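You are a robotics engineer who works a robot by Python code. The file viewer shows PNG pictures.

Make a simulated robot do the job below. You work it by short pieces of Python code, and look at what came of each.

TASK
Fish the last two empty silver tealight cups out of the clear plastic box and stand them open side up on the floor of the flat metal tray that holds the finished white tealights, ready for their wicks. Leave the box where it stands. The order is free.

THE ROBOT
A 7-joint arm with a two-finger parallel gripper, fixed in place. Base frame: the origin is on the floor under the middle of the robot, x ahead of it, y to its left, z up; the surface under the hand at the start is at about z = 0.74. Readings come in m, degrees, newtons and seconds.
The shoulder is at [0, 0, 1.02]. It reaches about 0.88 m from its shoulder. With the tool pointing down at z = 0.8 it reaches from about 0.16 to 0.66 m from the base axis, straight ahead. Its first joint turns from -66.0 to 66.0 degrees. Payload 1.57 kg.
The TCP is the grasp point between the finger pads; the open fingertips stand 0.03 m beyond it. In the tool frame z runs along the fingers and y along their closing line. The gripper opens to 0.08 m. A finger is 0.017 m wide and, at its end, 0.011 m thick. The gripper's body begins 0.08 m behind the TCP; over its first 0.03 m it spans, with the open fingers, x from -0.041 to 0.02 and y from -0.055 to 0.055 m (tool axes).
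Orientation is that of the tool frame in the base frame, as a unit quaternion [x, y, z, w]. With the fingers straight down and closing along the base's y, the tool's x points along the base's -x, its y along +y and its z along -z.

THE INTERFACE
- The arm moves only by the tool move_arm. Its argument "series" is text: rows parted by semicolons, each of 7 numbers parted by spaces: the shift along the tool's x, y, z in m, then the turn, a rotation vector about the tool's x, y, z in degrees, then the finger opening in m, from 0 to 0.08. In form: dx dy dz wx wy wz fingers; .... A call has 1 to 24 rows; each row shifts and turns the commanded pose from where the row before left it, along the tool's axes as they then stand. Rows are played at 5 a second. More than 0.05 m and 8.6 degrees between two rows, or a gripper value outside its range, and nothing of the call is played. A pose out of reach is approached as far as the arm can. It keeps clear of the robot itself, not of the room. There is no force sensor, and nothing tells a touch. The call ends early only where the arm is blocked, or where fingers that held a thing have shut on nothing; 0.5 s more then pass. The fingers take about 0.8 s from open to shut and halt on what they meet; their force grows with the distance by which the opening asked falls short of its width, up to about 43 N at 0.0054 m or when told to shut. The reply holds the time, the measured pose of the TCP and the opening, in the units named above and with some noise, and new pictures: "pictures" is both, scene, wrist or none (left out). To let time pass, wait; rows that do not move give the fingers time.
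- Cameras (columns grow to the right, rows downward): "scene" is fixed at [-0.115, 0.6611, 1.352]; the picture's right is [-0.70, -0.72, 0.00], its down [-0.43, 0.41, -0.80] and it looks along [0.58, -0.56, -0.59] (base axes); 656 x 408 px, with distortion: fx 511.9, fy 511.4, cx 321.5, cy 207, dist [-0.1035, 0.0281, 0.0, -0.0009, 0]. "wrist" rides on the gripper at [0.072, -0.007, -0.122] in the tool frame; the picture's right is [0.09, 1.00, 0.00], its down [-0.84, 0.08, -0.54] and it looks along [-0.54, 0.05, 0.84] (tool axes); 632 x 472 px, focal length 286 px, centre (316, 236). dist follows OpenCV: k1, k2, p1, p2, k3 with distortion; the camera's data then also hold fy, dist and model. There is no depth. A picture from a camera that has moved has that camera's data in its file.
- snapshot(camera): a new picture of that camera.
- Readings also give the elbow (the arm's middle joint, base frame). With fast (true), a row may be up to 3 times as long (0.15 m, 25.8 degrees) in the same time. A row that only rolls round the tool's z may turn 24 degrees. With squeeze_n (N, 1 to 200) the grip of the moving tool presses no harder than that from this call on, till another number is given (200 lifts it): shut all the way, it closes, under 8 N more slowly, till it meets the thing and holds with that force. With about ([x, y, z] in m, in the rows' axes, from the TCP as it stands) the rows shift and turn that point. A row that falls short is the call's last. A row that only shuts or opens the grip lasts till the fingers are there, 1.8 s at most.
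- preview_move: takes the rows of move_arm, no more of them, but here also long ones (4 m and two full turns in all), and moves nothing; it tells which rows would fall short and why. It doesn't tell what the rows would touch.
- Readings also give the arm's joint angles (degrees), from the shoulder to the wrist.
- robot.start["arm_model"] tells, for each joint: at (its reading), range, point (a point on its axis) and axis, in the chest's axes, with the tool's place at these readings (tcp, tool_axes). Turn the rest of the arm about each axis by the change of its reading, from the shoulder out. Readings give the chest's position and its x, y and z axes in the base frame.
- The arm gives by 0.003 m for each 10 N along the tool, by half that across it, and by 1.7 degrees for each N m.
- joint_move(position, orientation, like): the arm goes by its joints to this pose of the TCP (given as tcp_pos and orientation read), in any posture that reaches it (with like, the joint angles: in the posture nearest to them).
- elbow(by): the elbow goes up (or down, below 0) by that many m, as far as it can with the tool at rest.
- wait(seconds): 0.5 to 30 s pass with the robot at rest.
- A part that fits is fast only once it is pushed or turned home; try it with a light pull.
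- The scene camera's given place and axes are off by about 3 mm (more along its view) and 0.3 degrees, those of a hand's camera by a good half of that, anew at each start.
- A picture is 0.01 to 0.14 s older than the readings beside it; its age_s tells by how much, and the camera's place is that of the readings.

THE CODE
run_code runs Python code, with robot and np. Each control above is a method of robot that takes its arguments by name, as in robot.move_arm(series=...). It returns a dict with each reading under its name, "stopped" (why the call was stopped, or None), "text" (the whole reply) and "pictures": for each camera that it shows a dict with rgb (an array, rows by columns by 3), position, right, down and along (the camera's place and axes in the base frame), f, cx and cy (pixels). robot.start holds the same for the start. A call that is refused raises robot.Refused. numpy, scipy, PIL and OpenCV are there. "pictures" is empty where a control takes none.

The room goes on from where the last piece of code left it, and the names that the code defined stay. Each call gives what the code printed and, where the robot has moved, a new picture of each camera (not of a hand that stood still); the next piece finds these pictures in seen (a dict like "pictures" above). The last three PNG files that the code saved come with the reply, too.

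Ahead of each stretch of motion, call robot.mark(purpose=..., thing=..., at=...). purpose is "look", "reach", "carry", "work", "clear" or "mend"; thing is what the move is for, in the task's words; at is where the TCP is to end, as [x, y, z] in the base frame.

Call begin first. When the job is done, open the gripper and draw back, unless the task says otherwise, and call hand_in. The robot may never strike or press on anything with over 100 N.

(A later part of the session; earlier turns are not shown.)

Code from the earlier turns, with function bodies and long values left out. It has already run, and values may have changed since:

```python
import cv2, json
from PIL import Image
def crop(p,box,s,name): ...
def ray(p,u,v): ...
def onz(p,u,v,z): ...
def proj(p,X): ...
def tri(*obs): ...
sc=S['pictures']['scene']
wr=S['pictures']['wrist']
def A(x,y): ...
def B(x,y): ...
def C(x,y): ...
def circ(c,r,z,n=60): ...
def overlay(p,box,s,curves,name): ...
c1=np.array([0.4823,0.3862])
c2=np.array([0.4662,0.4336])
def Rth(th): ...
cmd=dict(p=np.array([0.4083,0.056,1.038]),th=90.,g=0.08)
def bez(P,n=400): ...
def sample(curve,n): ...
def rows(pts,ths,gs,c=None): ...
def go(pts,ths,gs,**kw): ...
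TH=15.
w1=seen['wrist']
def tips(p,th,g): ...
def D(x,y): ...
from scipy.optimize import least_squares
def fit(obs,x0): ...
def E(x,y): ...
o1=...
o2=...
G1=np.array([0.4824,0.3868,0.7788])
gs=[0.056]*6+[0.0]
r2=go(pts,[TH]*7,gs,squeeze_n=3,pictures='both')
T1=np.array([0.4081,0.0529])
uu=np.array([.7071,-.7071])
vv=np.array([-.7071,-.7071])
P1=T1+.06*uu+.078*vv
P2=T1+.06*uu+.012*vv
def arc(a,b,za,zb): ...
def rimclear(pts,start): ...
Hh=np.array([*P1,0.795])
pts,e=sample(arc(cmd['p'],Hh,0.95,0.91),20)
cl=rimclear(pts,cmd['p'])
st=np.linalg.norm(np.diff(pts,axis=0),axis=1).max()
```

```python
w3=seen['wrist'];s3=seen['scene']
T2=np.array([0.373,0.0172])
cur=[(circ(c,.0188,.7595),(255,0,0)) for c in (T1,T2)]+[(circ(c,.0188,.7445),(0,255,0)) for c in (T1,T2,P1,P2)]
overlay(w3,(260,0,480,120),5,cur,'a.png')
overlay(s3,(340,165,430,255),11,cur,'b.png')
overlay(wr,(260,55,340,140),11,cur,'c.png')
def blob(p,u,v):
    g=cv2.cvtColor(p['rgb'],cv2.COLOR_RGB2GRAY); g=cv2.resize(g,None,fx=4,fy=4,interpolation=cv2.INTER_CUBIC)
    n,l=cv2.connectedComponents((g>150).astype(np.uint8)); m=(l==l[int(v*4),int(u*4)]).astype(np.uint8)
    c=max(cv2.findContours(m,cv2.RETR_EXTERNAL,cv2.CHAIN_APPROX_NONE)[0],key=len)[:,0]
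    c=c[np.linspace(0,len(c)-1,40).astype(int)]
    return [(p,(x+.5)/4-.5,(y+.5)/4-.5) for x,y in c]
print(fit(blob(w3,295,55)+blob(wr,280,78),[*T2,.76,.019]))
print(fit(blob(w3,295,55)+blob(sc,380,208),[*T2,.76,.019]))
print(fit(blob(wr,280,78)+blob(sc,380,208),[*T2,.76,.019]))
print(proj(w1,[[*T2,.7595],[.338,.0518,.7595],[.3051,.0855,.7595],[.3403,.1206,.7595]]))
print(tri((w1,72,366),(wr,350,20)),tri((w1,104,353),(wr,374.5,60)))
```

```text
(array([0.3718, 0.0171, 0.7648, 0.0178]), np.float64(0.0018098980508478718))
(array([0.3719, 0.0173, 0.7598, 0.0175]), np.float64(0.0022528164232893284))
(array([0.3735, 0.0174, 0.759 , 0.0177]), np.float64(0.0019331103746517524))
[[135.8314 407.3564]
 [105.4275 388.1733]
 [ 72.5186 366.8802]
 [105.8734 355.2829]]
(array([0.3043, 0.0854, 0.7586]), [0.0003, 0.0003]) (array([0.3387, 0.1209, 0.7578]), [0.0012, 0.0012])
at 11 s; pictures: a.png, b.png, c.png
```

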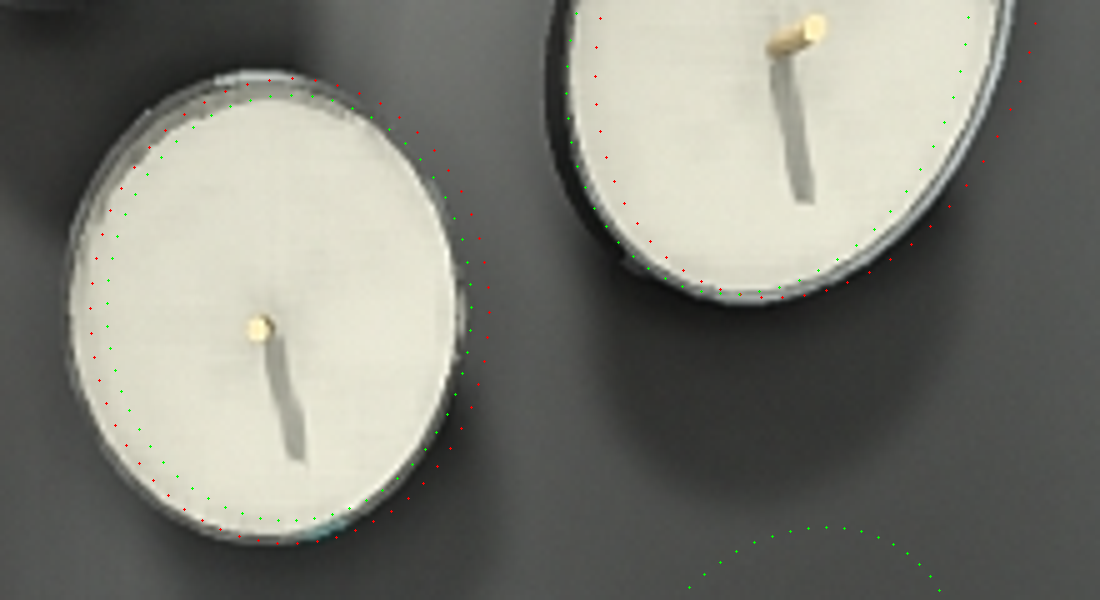

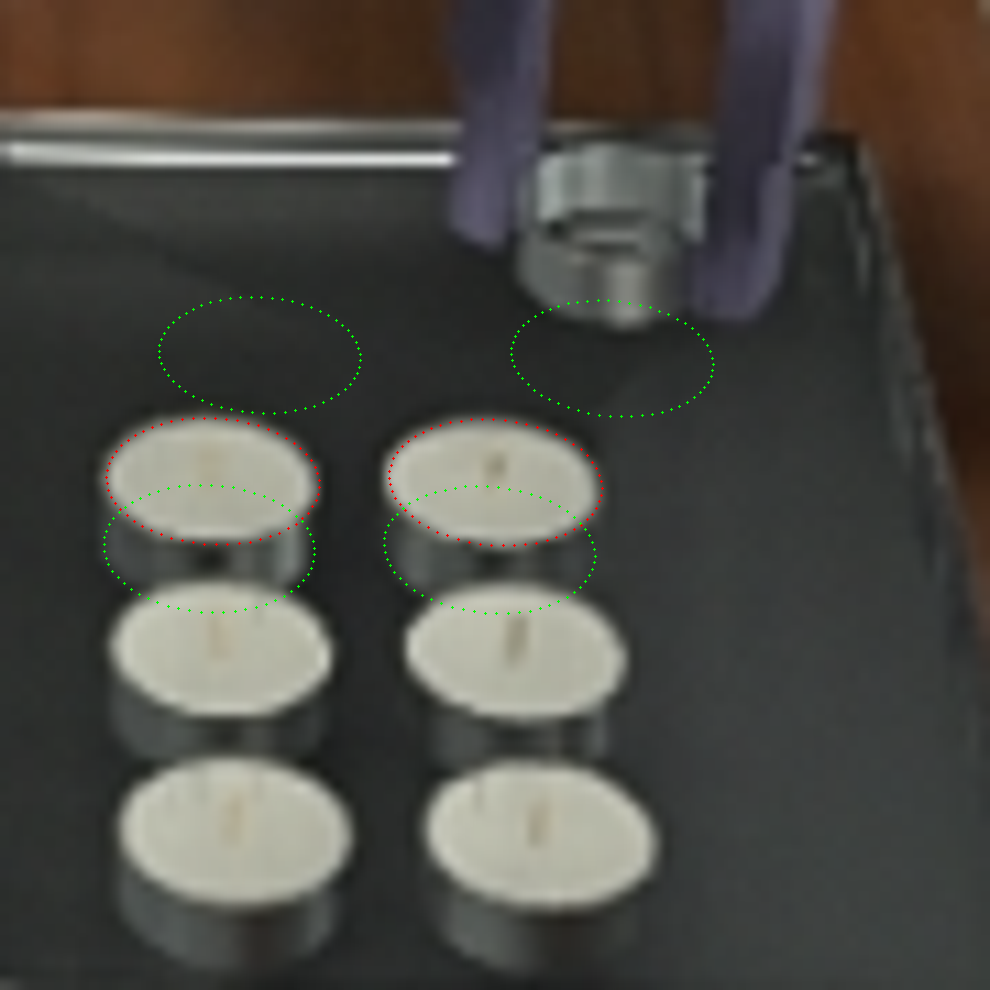

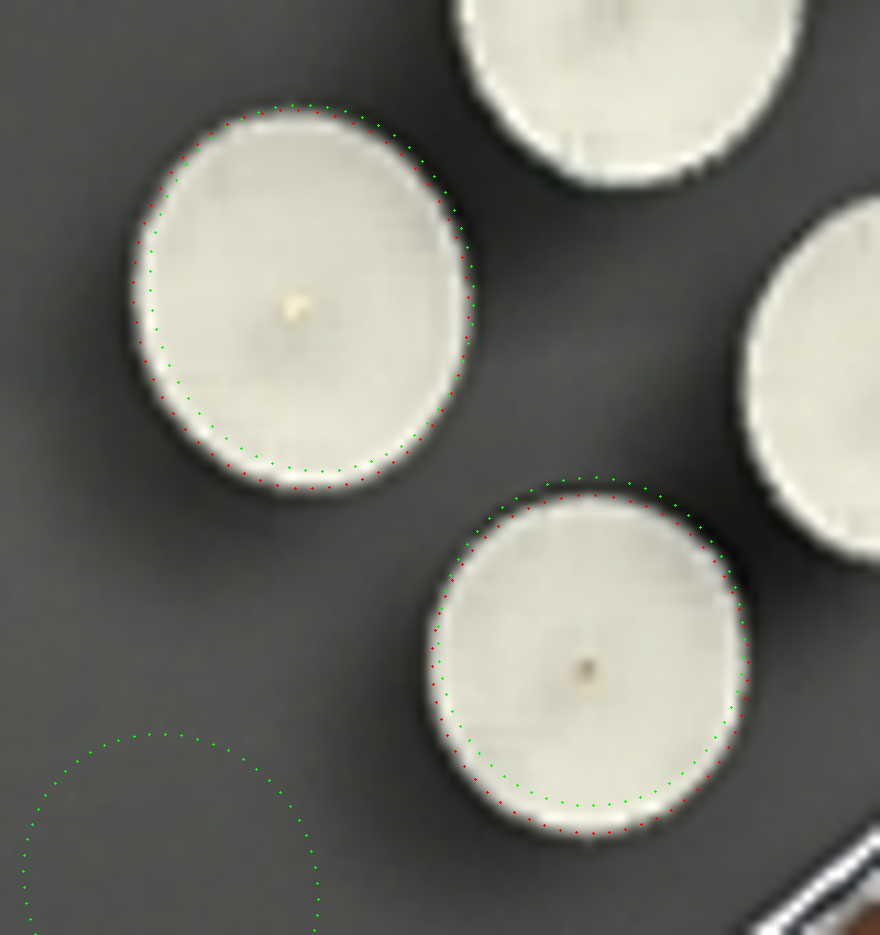

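```python
L1=np.array([*P1,0.7772])
pts,e=sample(bez([cmd['p'],L1]),4)
r4=go(pts,[TH]*4,[0.0]*4,pictures='wrist')
robot.mark(purpose='clear',thing='first empty silver tealight cup on the tray',at=L1.tolist())
r5=go([L1],[TH],[0.055],pictures='both')
crop(r4['pictures']['wrist'],(240,130,390,280),6,'a.png')
crop(r5['pictures']['wrist'],(240,130,390,280),6,'b.png')
crop(r5['pictures']['scene'],(340,165,430,255),10,'c.png')
```

```text
time: 12.0
tcp_pos: [0.3958, -0.0444, 0.7768]
orientation: [0.609, 0.793, 0.0, 0.0]
finger_gap: 0.0375
joint angles: [6.3, 25.5, 35.2, 95.5, -0.3, 23.8, 69.0]
elbow: [0.2506, -0.0288, 1.2531]
joints allow a turn about the tool's z of: [100.0, -240.0]
chest position: [0.001, 0.0002, 1.0194]
chest axes: [[1.0, 0.0, 0.0], [0.0, 1.0, 0.0], [0.0, 0.0, 1.0]] 
stopped None cmd {'p': array([ 0.3954, -0.0447,  0.7772]), 'th': 15.0, 'g': 0.0}
time: 12.6
tcp_pos: [0.3958, -0.0443, 0.7767]
orientation: [0.609, 0.793, 0.0, 0.0]
finger_gap: 0.0552
joint angles: [6.3, 25.5, 35.3, 95.5, -0.3, 23.7, 69.0]
elbow: [0.2506, -0.0288, 1.2531]
joints allow a turn about the tool's z of: [100.0, -240.0]
chest position: [0.001, 0.0002, 1.0194]
chest axes: [[1.0, 0.0, 0.0], [0.0, 1.0, 0.0], [0.0, 0.0, 1.0]] 
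stopped None cmd {'p': array([ 0.3954, -0.0447,  0.7772]), 'th': 15.0, 'g': 0.055}
at 13 s; pictures: scene, wrist, a.png, b.png, c.png
```

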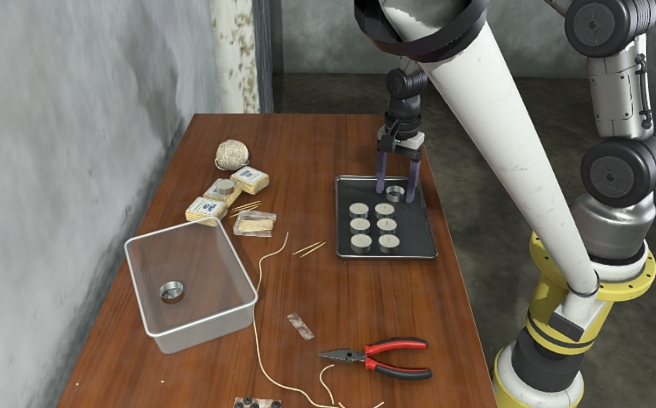

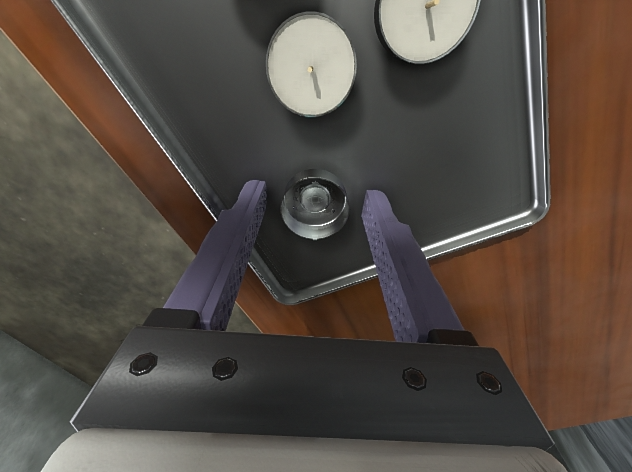

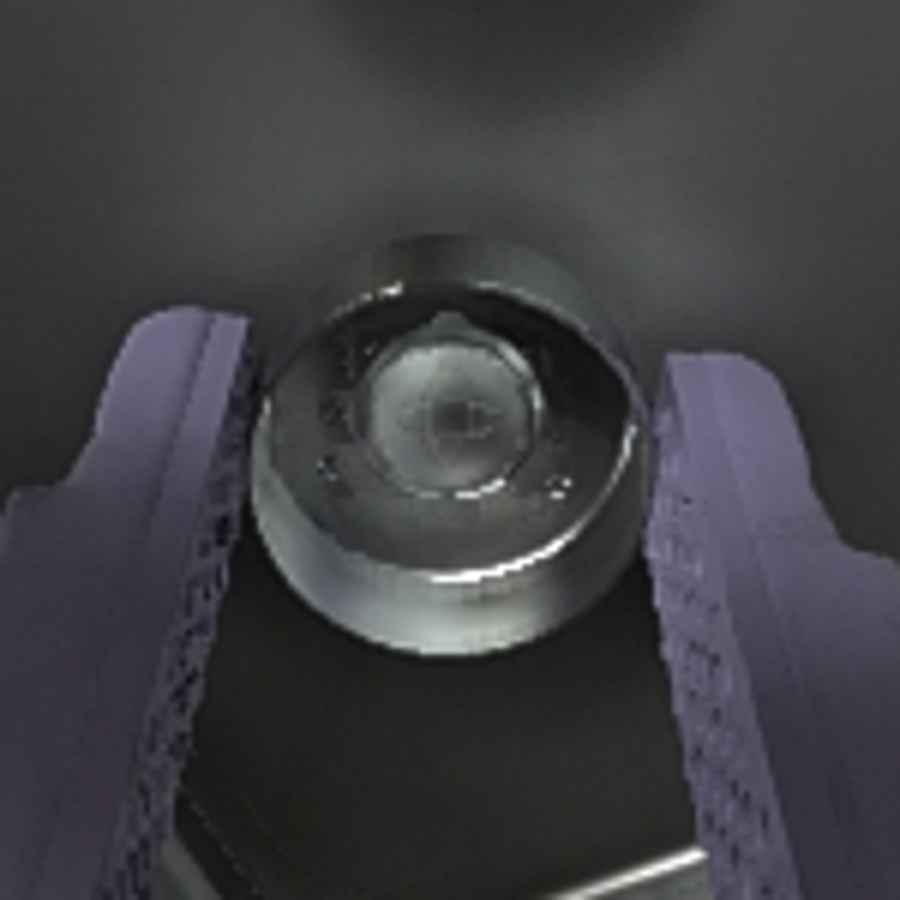

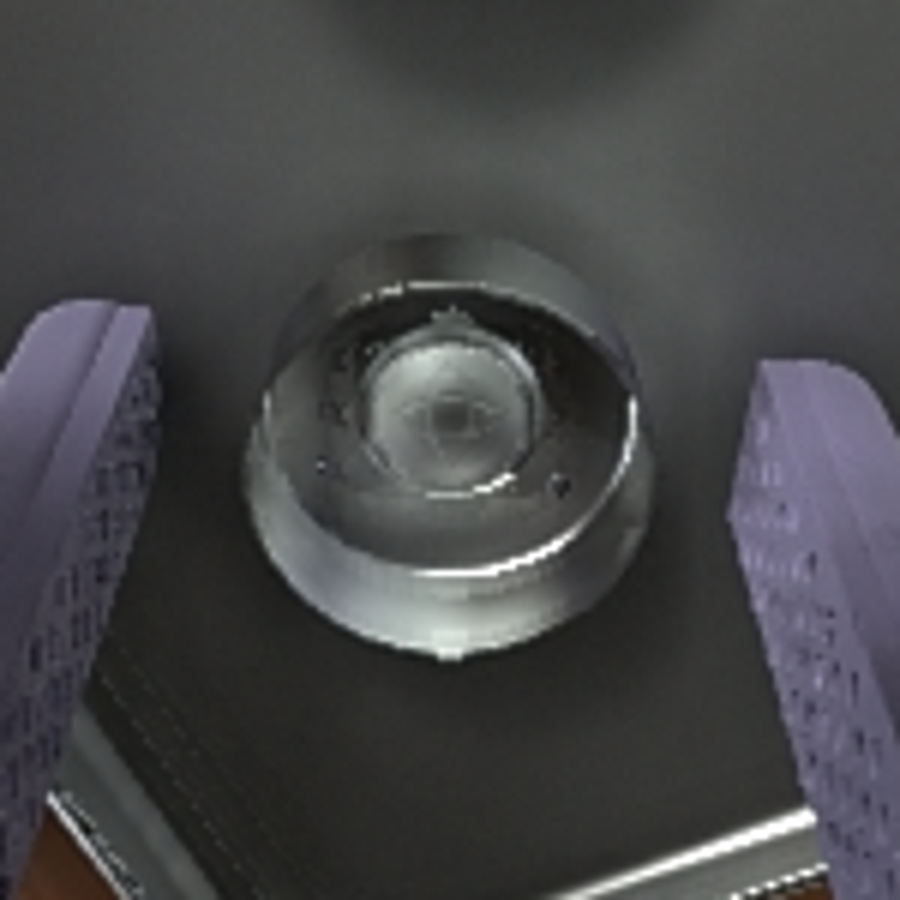

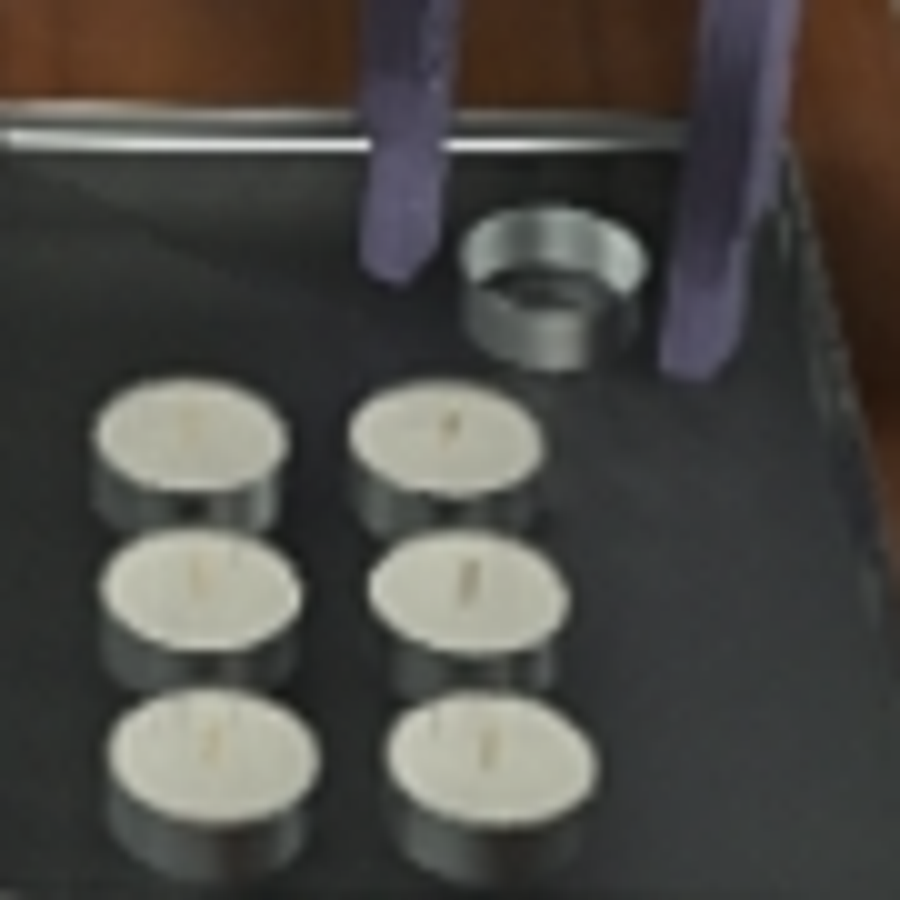

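```python
w2=r2['pictures']['wrist']
o=[(w2,230+x/5-.5,60+y/5-.5) for x,y in [(455,8),(246,235),(455,454),(662,235)]]
Q=np.array([onz(*q,0.761) for q in o]); print(Q, (Q[0]+Q[2])/2,(Q[1]+Q[3])/2)
G2=np.array([0.4666,0.4343,0.7788])
def arc2(a,b,za,zb,h=0.025):
    up=np.array([0,0,h])
    return np.r_[bez([a,a+up])[:-1],bez([a+up,[a[0],a[1],za],[b[0],b[1],zb],b+up])[:-1],bez([b+up,b])]
pts,e=sample(arc2(cmd['p'],G2,0.89,0.97),23)
cl=rimclear(pts,cmd['p']); st=np.linalg.norm(np.diff(pts,axis=0),axis=1).max()
print(cl,st); print(pts)
assert cl>0.02 and st<0.05 and np.linalg.norm((Q[0]+Q[2])[:2]/2-G2[:2])<.003
robot.mark(purpose='reach',thing='second empty silver tealight cup in the clear plastic box',at=G2.tolist())
r6=go(pts,[TH]*len(pts),[0.055]*len(pts),pictures='both')
crop(r6['pictures']['wrist'],(240,130,390,280),6,'a.png')
```

```text
[[0.4594 0.4519 0.761 ]
 [0.448  0.4292 0.761 ]
 [0.4724 0.4174 0.761 ]
 [0.4829 0.4421 0.761 ]] [0.4659 0.4347 0.761 ] [0.4654 0.4357 0.761 ]
0.040989276117943896 0.041664479271393745
[[ 0.3954 -0.0447  0.78  ]
 [ 0.3954 -0.0447  0.7885]
 [ 0.3954 -0.0447  0.8025]
 [ 0.3963 -0.0382  0.8202]
 [ 0.3989 -0.021   0.8366]
 [ 0.4025  0.0032  0.8511]
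 [ 0.4069  0.0326  0.8638]
 [ 0.4118  0.066   0.8748]
 [ 0.4173  0.1027  0.8842]
 [ 0.4231  0.1417  0.8917]
 [ 0.4291  0.1822  0.8971]
 [ 0.4352  0.2233  0.9001]
 [ 0.4413  0.2641  0.9004]
 [ 0.4472  0.3037  0.8976]
 [ 0.4527  0.3409  0.8912]
 [ 0.4577  0.3745  0.8805]
 [ 0.4619  0.4024  0.8649]
 [ 0.4648  0.4221  0.8448]
 [ 0.4662  0.4319  0.823 ]
 [ 0.4666  0.4343  0.8041]
 [ 0.4666  0.4343  0.7901]
 [ 0.4666  0.4343  0.7816]
 [ 0.4666  0.4343  0.7788]]
time: 17.7
tcp_pos: [0.4669, 0.4335, 0.7788]
orientation: [0.609, 0.793, -0.001, 0.001]
finger_gap: 0.0552
joint angles: [-43.0, 70.3, 7.2, 37.0, -0.2, 65.6, 118.1]
elbow: [0.2625, 0.2459, 1.0936]
joints allow a turn about the tool's z of: [50.0, -290.0]
chest position: [0.001, 0.0002, 1.0194]
chest axes: [[1.0, 0.0, 0.0], [0.0, 1.0, 0.0], [0.0, 0.0, 1.0]] 
stopped None cmd {'p': array([0.4666, 0.4343, 0.7788]), 'th': 15.0, 'g': 0.055}
at 18 s; pictures: scene, wrist, a.png
```

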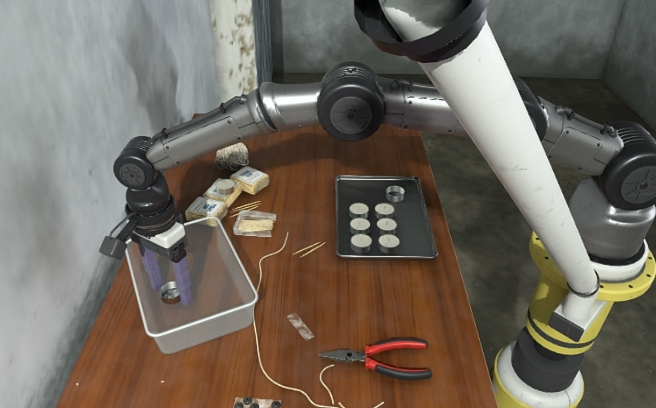

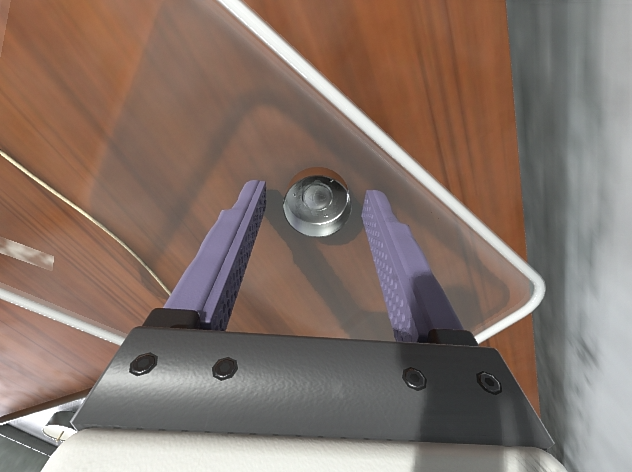

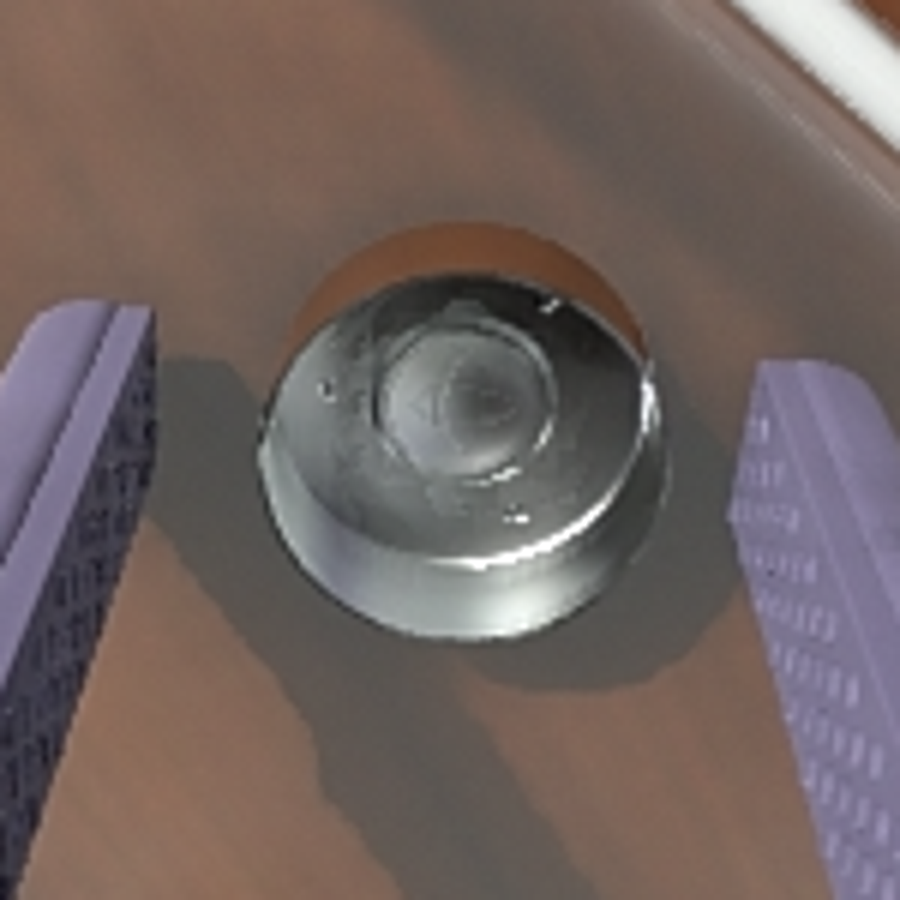

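```python
r7=go([G2],[TH],[0.0],squeeze_n=3,pictures='wrist')
crop(r7['pictures']['wrist'],(240,130,390,280),6,'a.png')
assert 0.035<r7['finger_gap']<0.040
L2=np.array([*P2,0.7775])
pts,e=sample(arc2(cmd['p'],L2,0.97,0.90),23)
cl=rimclear(pts,cmd['p']); st=np.linalg.norm(np.diff(pts,axis=0),axis=1).max()
print(cl,st)
assert cl>0.02 and st<0.05
robot.mark(purpose='carry',thing='second empty silver tealight cup to the flat metal tray',at=L2.tolist())
r8=go(pts,[TH]*len(pts),[0.0]*len(pts),pictures='both')
crop(r8['pictures']['wrist'],(240,130,390,280),6,'b.png')
crop(r8['pictures']['scene'],(330,165,420,255),10,'c.png')
```

```text
time: 19.2
tcp_pos: [0.467, 0.4335, 0.7793]
orientation: [0.609, 0.793, -0.001, 0.001]
finger_gap: 0.0371
joint angles: [-43.0, 70.3, 7.2, 37.0, -0.2, 65.6, 118.1]
elbow: [0.2641, 0.2446, 1.096]
joints allow a turn about the tool's z of: [50.0, -290.0]
chest position: [0.001, 0.0002, 1.0194]
chest axes: [[1.0, 0.0, 0.0], [0.0, 1.0, 0.0], [0.0, 0.0, 1.0]] 
stopped None cmd {'p': array([0.4666, 0.4343, 0.7788]), 'th': 15.0, 'g': 0.0}
0.04598635964294162 0.03874228047396816
time: 21.6
tcp_pos: [0.4615, 0.3304, 0.8981]
orientation: [0.608, 0.794, 0.001, 0.0]
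finger_gap: 0.0224
joint angles: [-35.5, 42.7, 14.5, 61.0, 0.1, 61.7, 110.5]
elbow: [0.2404, 0.1722, 1.2327]
joints allow a turn about the tool's z of: [60.0, -280.0]
chest position: [0.001, 0.0002, 1.0194]
chest axes: [[1.0, 0.0, 0.0], [0.0, 1.0, 0.0], [0.0, 0.0, 1.0]]
stopped in row 9: the held thing left the tool; the commanded pose is now the measured one 
stopped stopped in row 9: the held thing left the tool; the commanded pose is now the measured one cmd {'p': array([0.442 , 0.002 , 0.7775]), 'th': 15.0, 'g': 0.0}
at 22 s; pictures: scene, wrist, a.png, b.png, c.png
```

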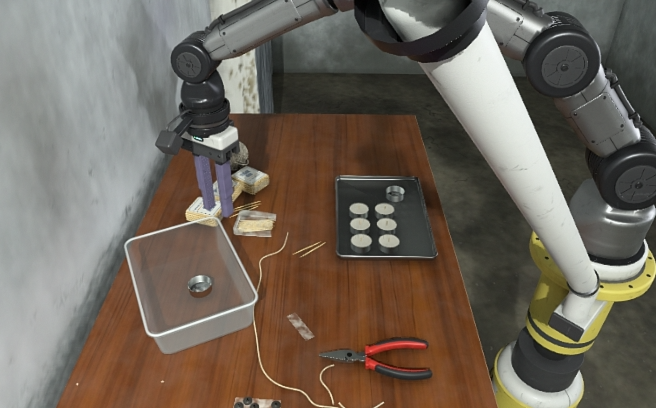

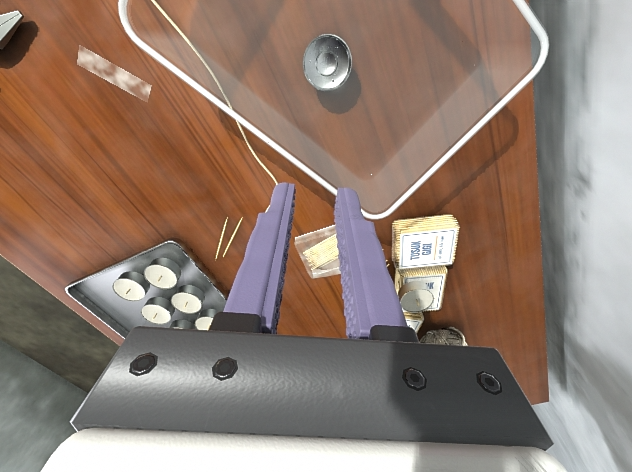

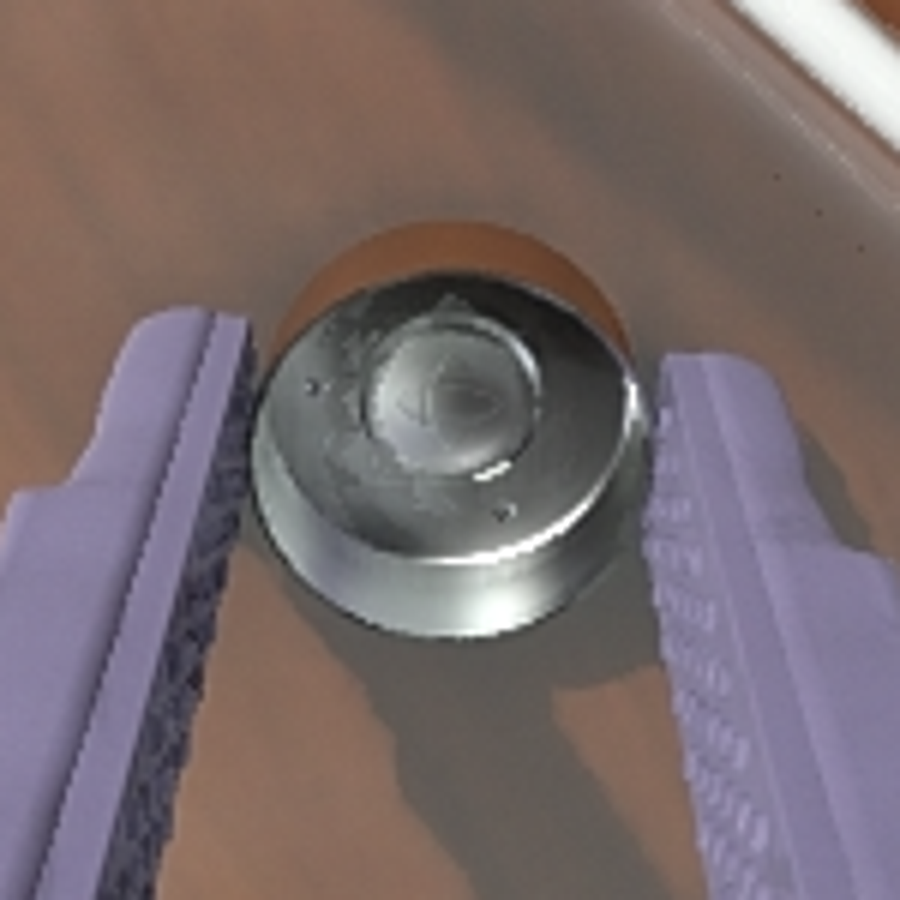

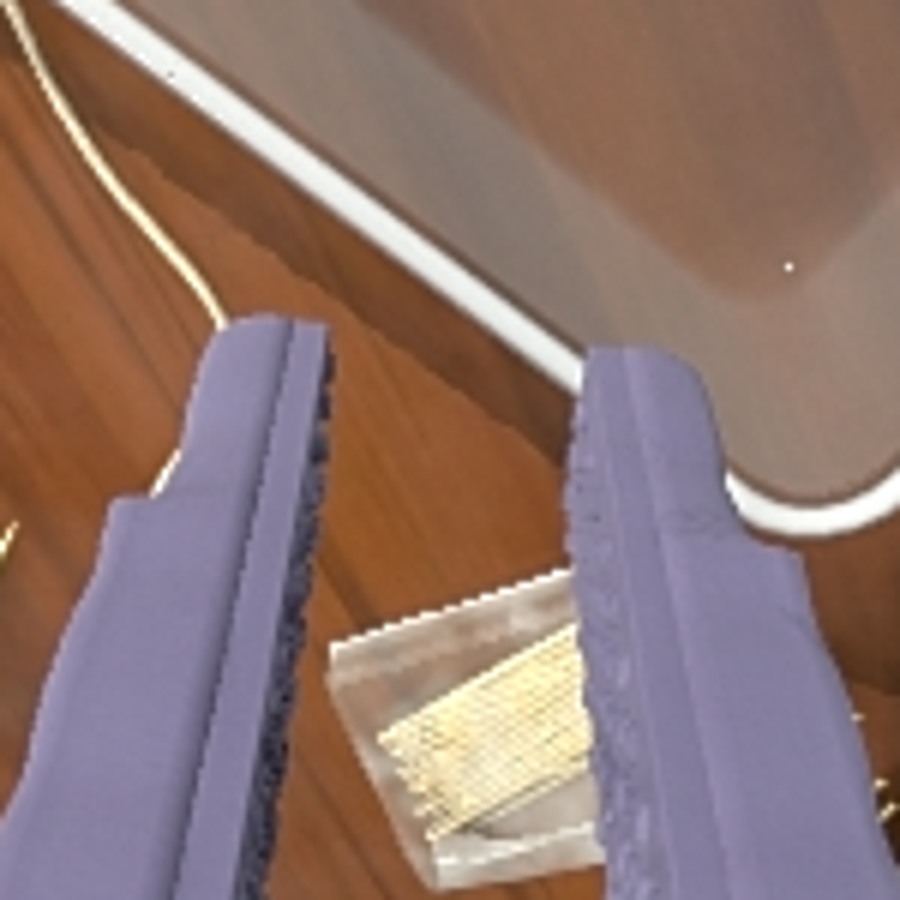

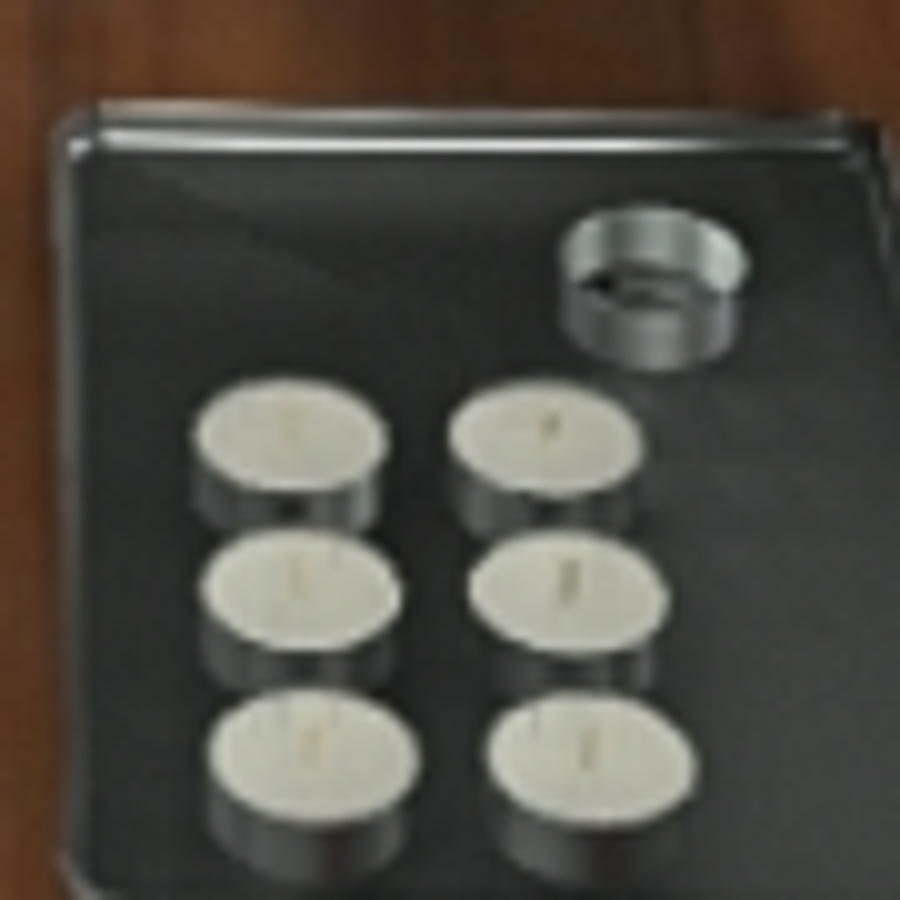

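```python
w8=seen['wrist'];s8=seen['scene']
crop(w8,(288,22,368,102),11,'a.png')
crop(s8,(175,262,227,310),16,'b.png')
a=sc['rgb'].astype(float);b=s8['rgb'].astype(float)
d=np.clip(np.abs(a-b)*4,0,255).astype(np.uint8)
Image.fromarray(d).crop((110,130,450,408)).resize((1020,834)).save('c.png')
print(tri((w8,327.5,62),(s8,199.5,283)))
q=robot.snapshot(camera='wrist'); print(q['text'])
```

```text
(array([0.4468, 0.3934, 0.7632]), [0.0008, 0.0008])
taken
at 23 s; pictures: a.png, b.png, c.png
```

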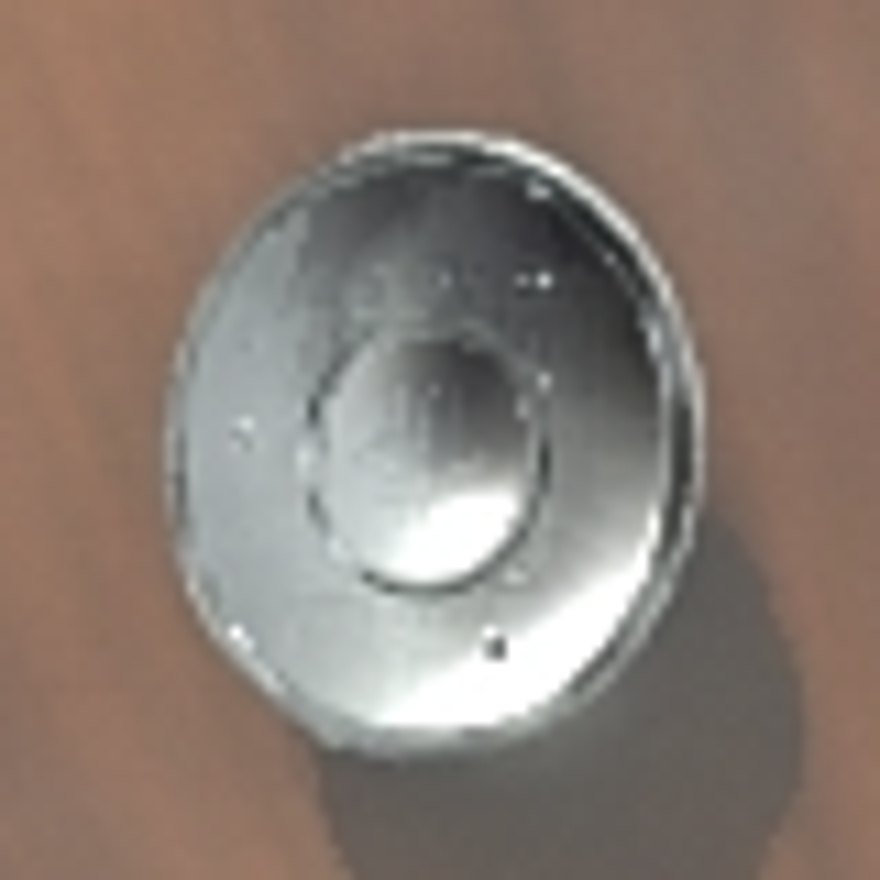

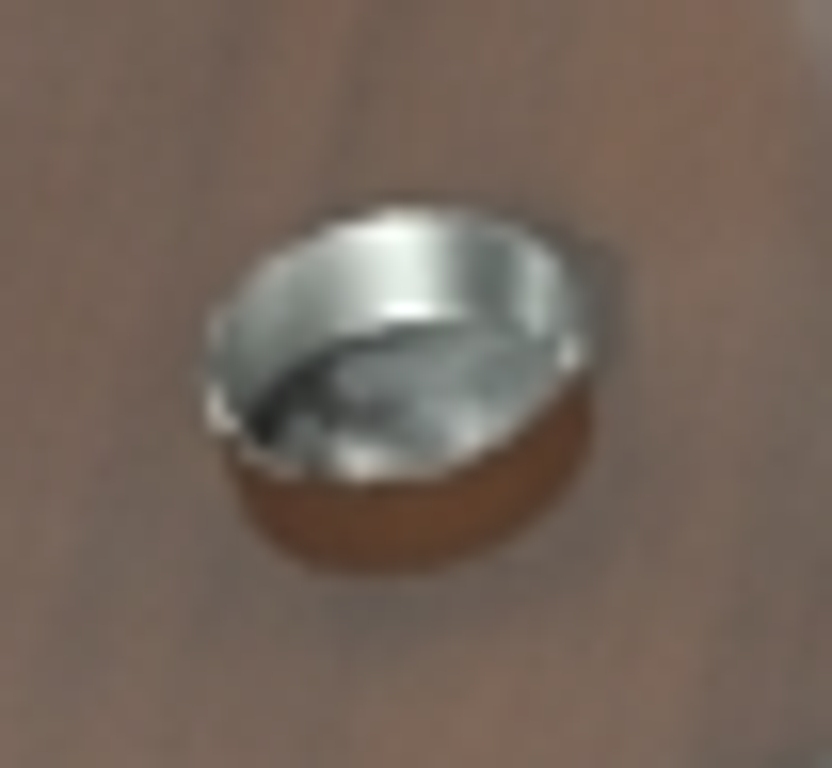

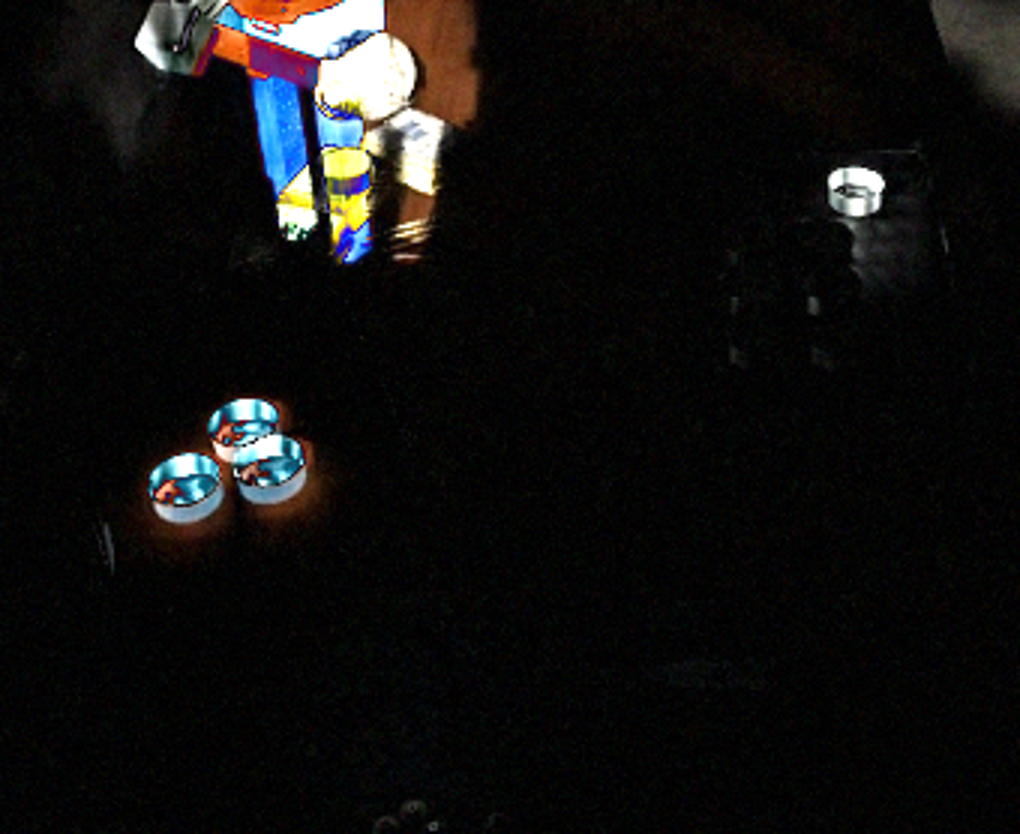

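```python
w9=q['pictures']['wrist']
print(w9['position'],w8['position'])
o=[(w8,288+x/11-.5,22+y/11-.5) for x,y in [(440,135),(170,460),(415,757),(703,440)]]
Q=np.array([onz(*k,0.761) for k in o])
f=least_squares(lambda x:np.linalg.norm(Q[:,:2]-x[:2],axis=1)-x[2],[.447,.393,.019]); print(f.x,f.fun)
c3=f.x[:2]
cmd.update(p=np.array(r8['tcp_pos']),th=15.,g=0.0)
H3=np.array([*c3,0.803])
pts,e=sample(bez([cmd['p'],[c3[0],c3[1],0.895],H3]),8)
print(pts,rimclear(pts,cmd['p']))
assert rimclear(pts,cmd['p'])>0.02
robot.mark(purpose='mend',thing='second empty silver tealight cup, which slipped back into the box',at=[*c3.tolist(),0.7775])
r9=go(pts,[TH]*8,[0.055]*8,pictures='both')
w=r9['pictures']['wrist']
overlay(w,(240,120,390,270),6,[(circ(c3,.0188,.761),(255,0,0)),(circ(np.array(r9['tcp_pos']),.0188,.761),(0,255,0))],'a.png')
```

```text
[0.4357 0.3967 1.0223] [0.4358 0.397  1.0222]
[0.4473 0.3932 0.0189] [-0.  0. -0.  0.]
[[0.4604 0.3352 0.8977]
 [0.4574 0.3486 0.8949]
 [0.4533 0.3665 0.8852]
 [0.45   0.3814 0.8659]
 [0.4482 0.3894 0.8427]
 [0.4475 0.3924 0.8219]
 [0.4473 0.3931 0.8079]
 [0.4473 0.3932 0.803 ]] 0.04295564650492134
time: 24.7
tcp_pos: [0.4455, 0.391, 0.8026]
orientation: [0.608, 0.794, 0.0, 0.0]
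finger_gap: 0.0552
joint angles: [-41.4, 55.0, 15.3, 53.3, 0.1, 56.3, 116.4]
elbow: [0.2522, 0.2211, 1.1594]
joints allow a turn about the tool's z of: [50.0, -280.0]
chest position: [0.001, 0.0002, 1.0194]
chest axes: [[1.0, 0.0, 0.0], [0.0, 1.0, 0.0], [0.0, 0.0, 1.0]] 
stopped None cmd {'p': array([0.4473, 0.3932, 0.803 ]), 'th': 15.0, 'g': 0.055}
at 25 s; pictures: scene, wrist, a.png
```

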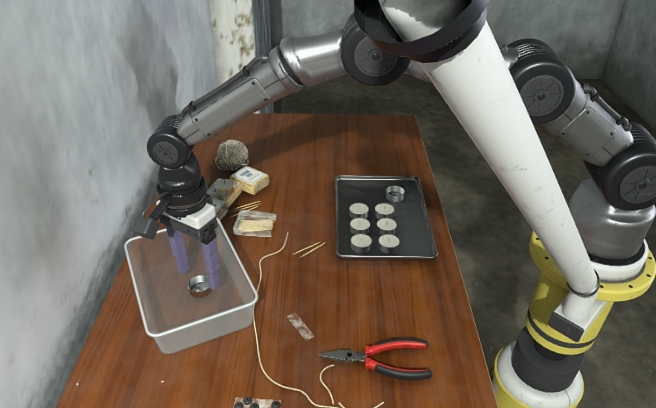

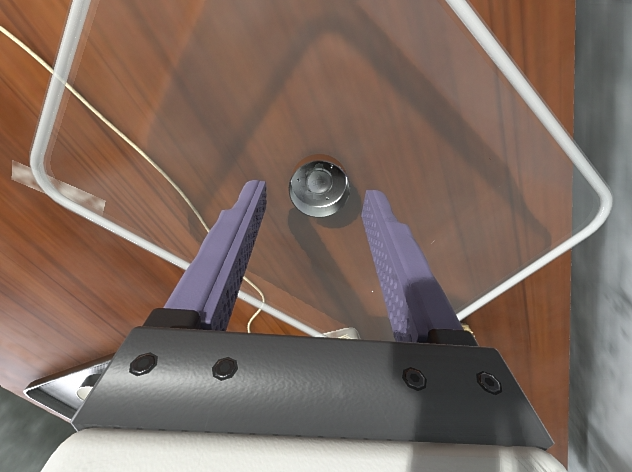

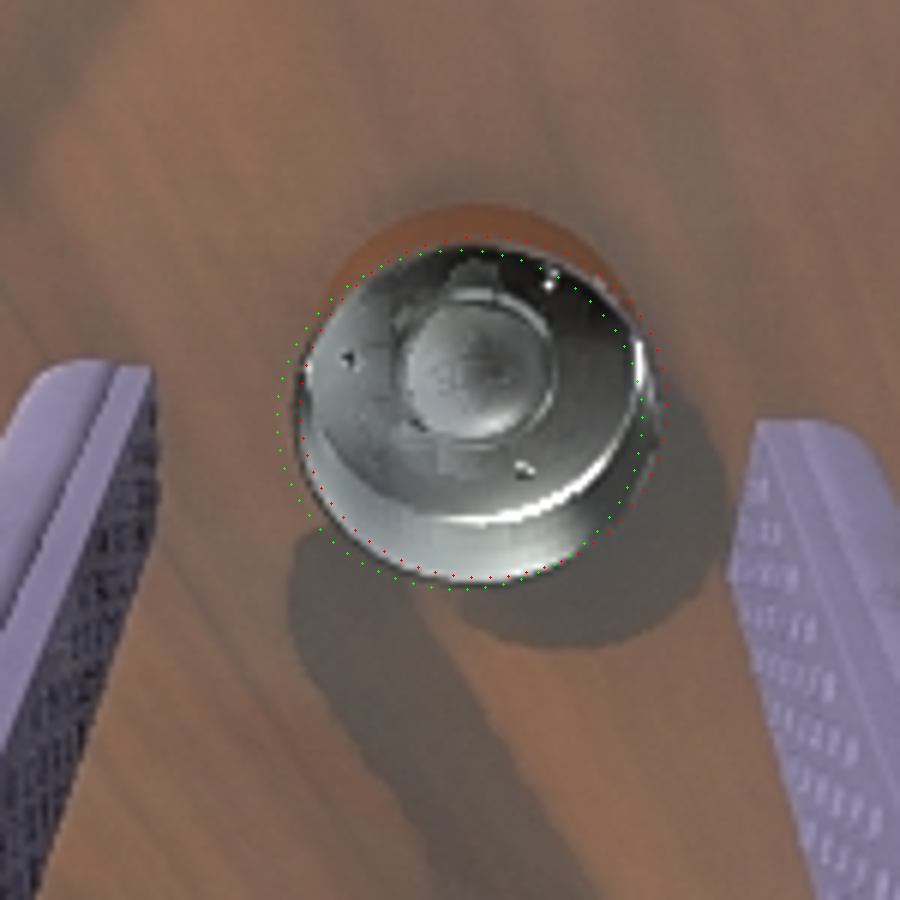

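```python
def ctr(p,pts_,z=0.761):
    Q=np.array([onz(p,*k,z) for k in pts_])
    return least_squares(lambda x:np.linalg.norm(Q[:,:2]-x[:2],axis=1)-x[2],[*Q[:,:2].mean(0),.019]).x
ca=ctr(w2,[(230+x/5-.5,60+y/5-.5) for x,y in [(425,587),(257,740),(420,894),(595,755)]])
offa=ca[:2]-np.array(r2['tcp_pos'])[:2]
cb=ctr(w,[(240+x/6-.5,120+y/6-.5) for x,y in [(478,242),(294,410),(472,584),(660,420)]])
print(ca,offa,cb)
cmd['p']=np.array(r9['tcp_pos'])
G3=np.array([*cb[:2],0.7772]); print(G3-cmd['p'])
pts,e=sample(bez([cmd['p'],[G3[0],G3[1],.795],G3]),4)
pts=np.r_[pts,[G3,G3]]
robot.mark(purpose='mend',thing='second empty silver tealight cup, gripped anew in the box',at=G3.tolist())
r10=go(pts,[TH]*6,[0.055]*5+[0.0],squeeze_n=5,pictures='both')
crop(r10['pictures']['wrist'],(240,130,390,280),6,'a.png')
crop(w2,(240,130,390,280),6,'b.png')
crop(r10['pictures']['scene'],(160,235,240,315),10,'c.png')
```

```text
[0.4809 0.3861 0.0186] [-0.0005 -0.0005] [0.4469 0.3923 0.0188]
[ 0.0014  0.0013 -0.0254]
time: 27.4
tcp_pos: [0.4482, 0.3917, 0.7777]
orientation: [0.609, 0.793, 0.0, 0.0]
finger_gap: 0.0366
joint angles: [-41.1, 57.9, 15.6, 51.7, 0.1, 54.7, 116.2]
elbow: [0.2581, 0.225, 1.1428]
joints allow a turn about the tool's z of: [50.0, -280.0]
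chest position: [0.001, 0.0002, 1.0194]
chest axes: [[1.0, 0.0, 0.0], [0.0, 1.0, 0.0], [0.0, 0.0, 1.0]] 
stopped None cmd {'p': array([0.4469, 0.3923, 0.7772]), 'th': 15.0, 'g': 0.0}
at 27 s; pictures: scene, wrist, a.png, b.png, c.png
```

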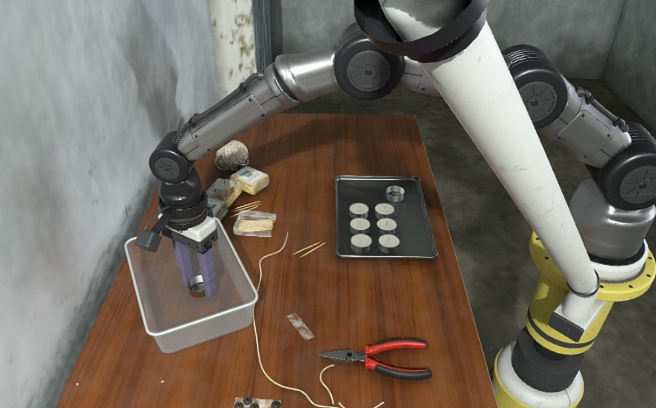

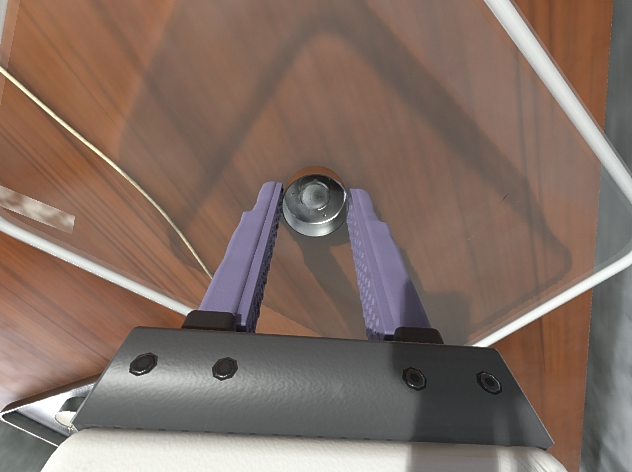

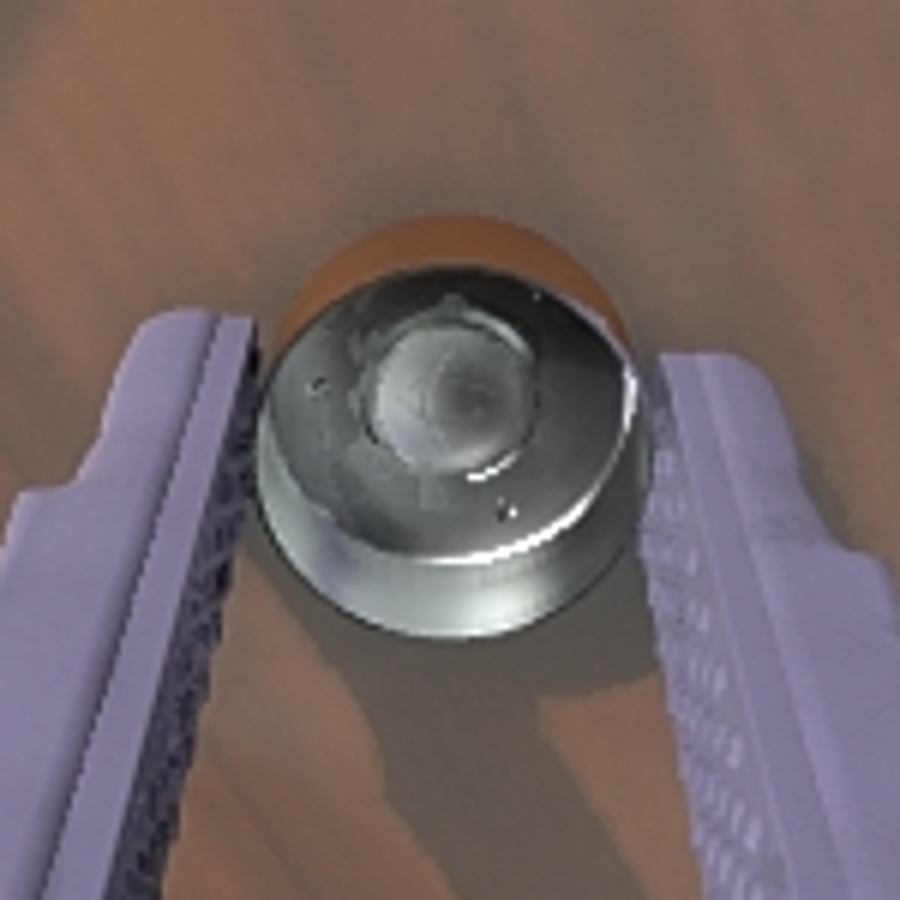

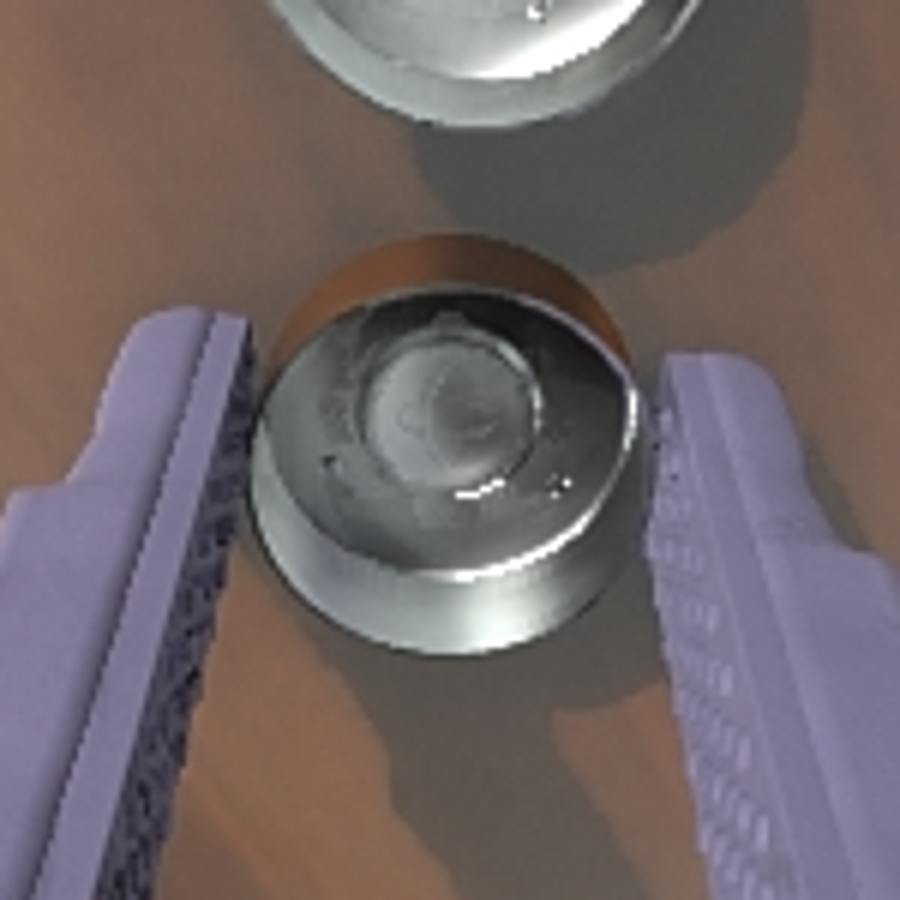

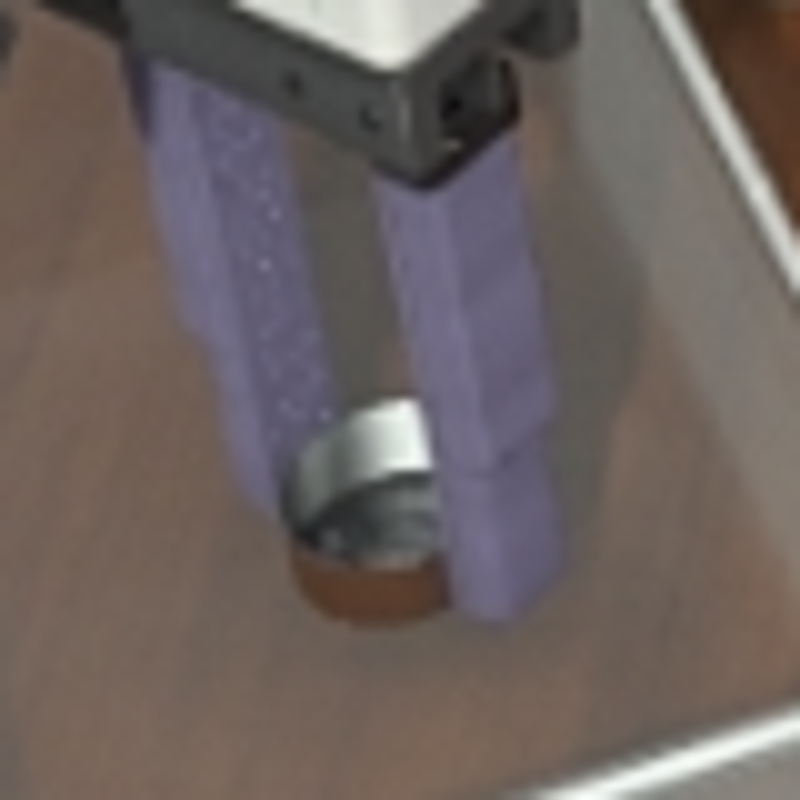

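```python
L2=np.array([*P2,0.7762])
robot.mark(purpose='carry',thing='second empty silver tealight cup to the flat metal tray',at=L2.tolist())
pts,e=sample(bez([cmd['p'],cmd['p']+[0,0,0.06]]),7)
r11=go(pts,[TH]*7,[0.0]*7,pictures='both')
crop(r11['pictures']['wrist'],(240,130,390,280),6,'a.png')
crop(r11['pictures']['scene'],(155,215,235,295),10,'c.png')
```

```text
time: 29.1
tcp_pos: [0.4473, 0.3911, 0.8383]
orientation: [0.609, 0.793, 0.0, 0.0]
finger_gap: 0.0362
joint angles: [-41.2, 52.8, 13.7, 53.1, 0.1, 60.3, 116.2]
elbow: [0.2487, 0.2146, 1.1784]
joints allow a turn about the tool's z of: [50.0, -280.0]
chest position: [0.001, 0.0002, 1.0194]
chest axes: [[1.0, 0.0, 0.0], [0.0, 1.0, 0.0], [0.0, 0.0, 1.0]] 
stopped None cmd {'p': array([0.4469, 0.3923, 0.8372]), 'th': 15.0, 'g': 0.0}
at 29 s; pictures: scene, wrist, a.png, c.png
```

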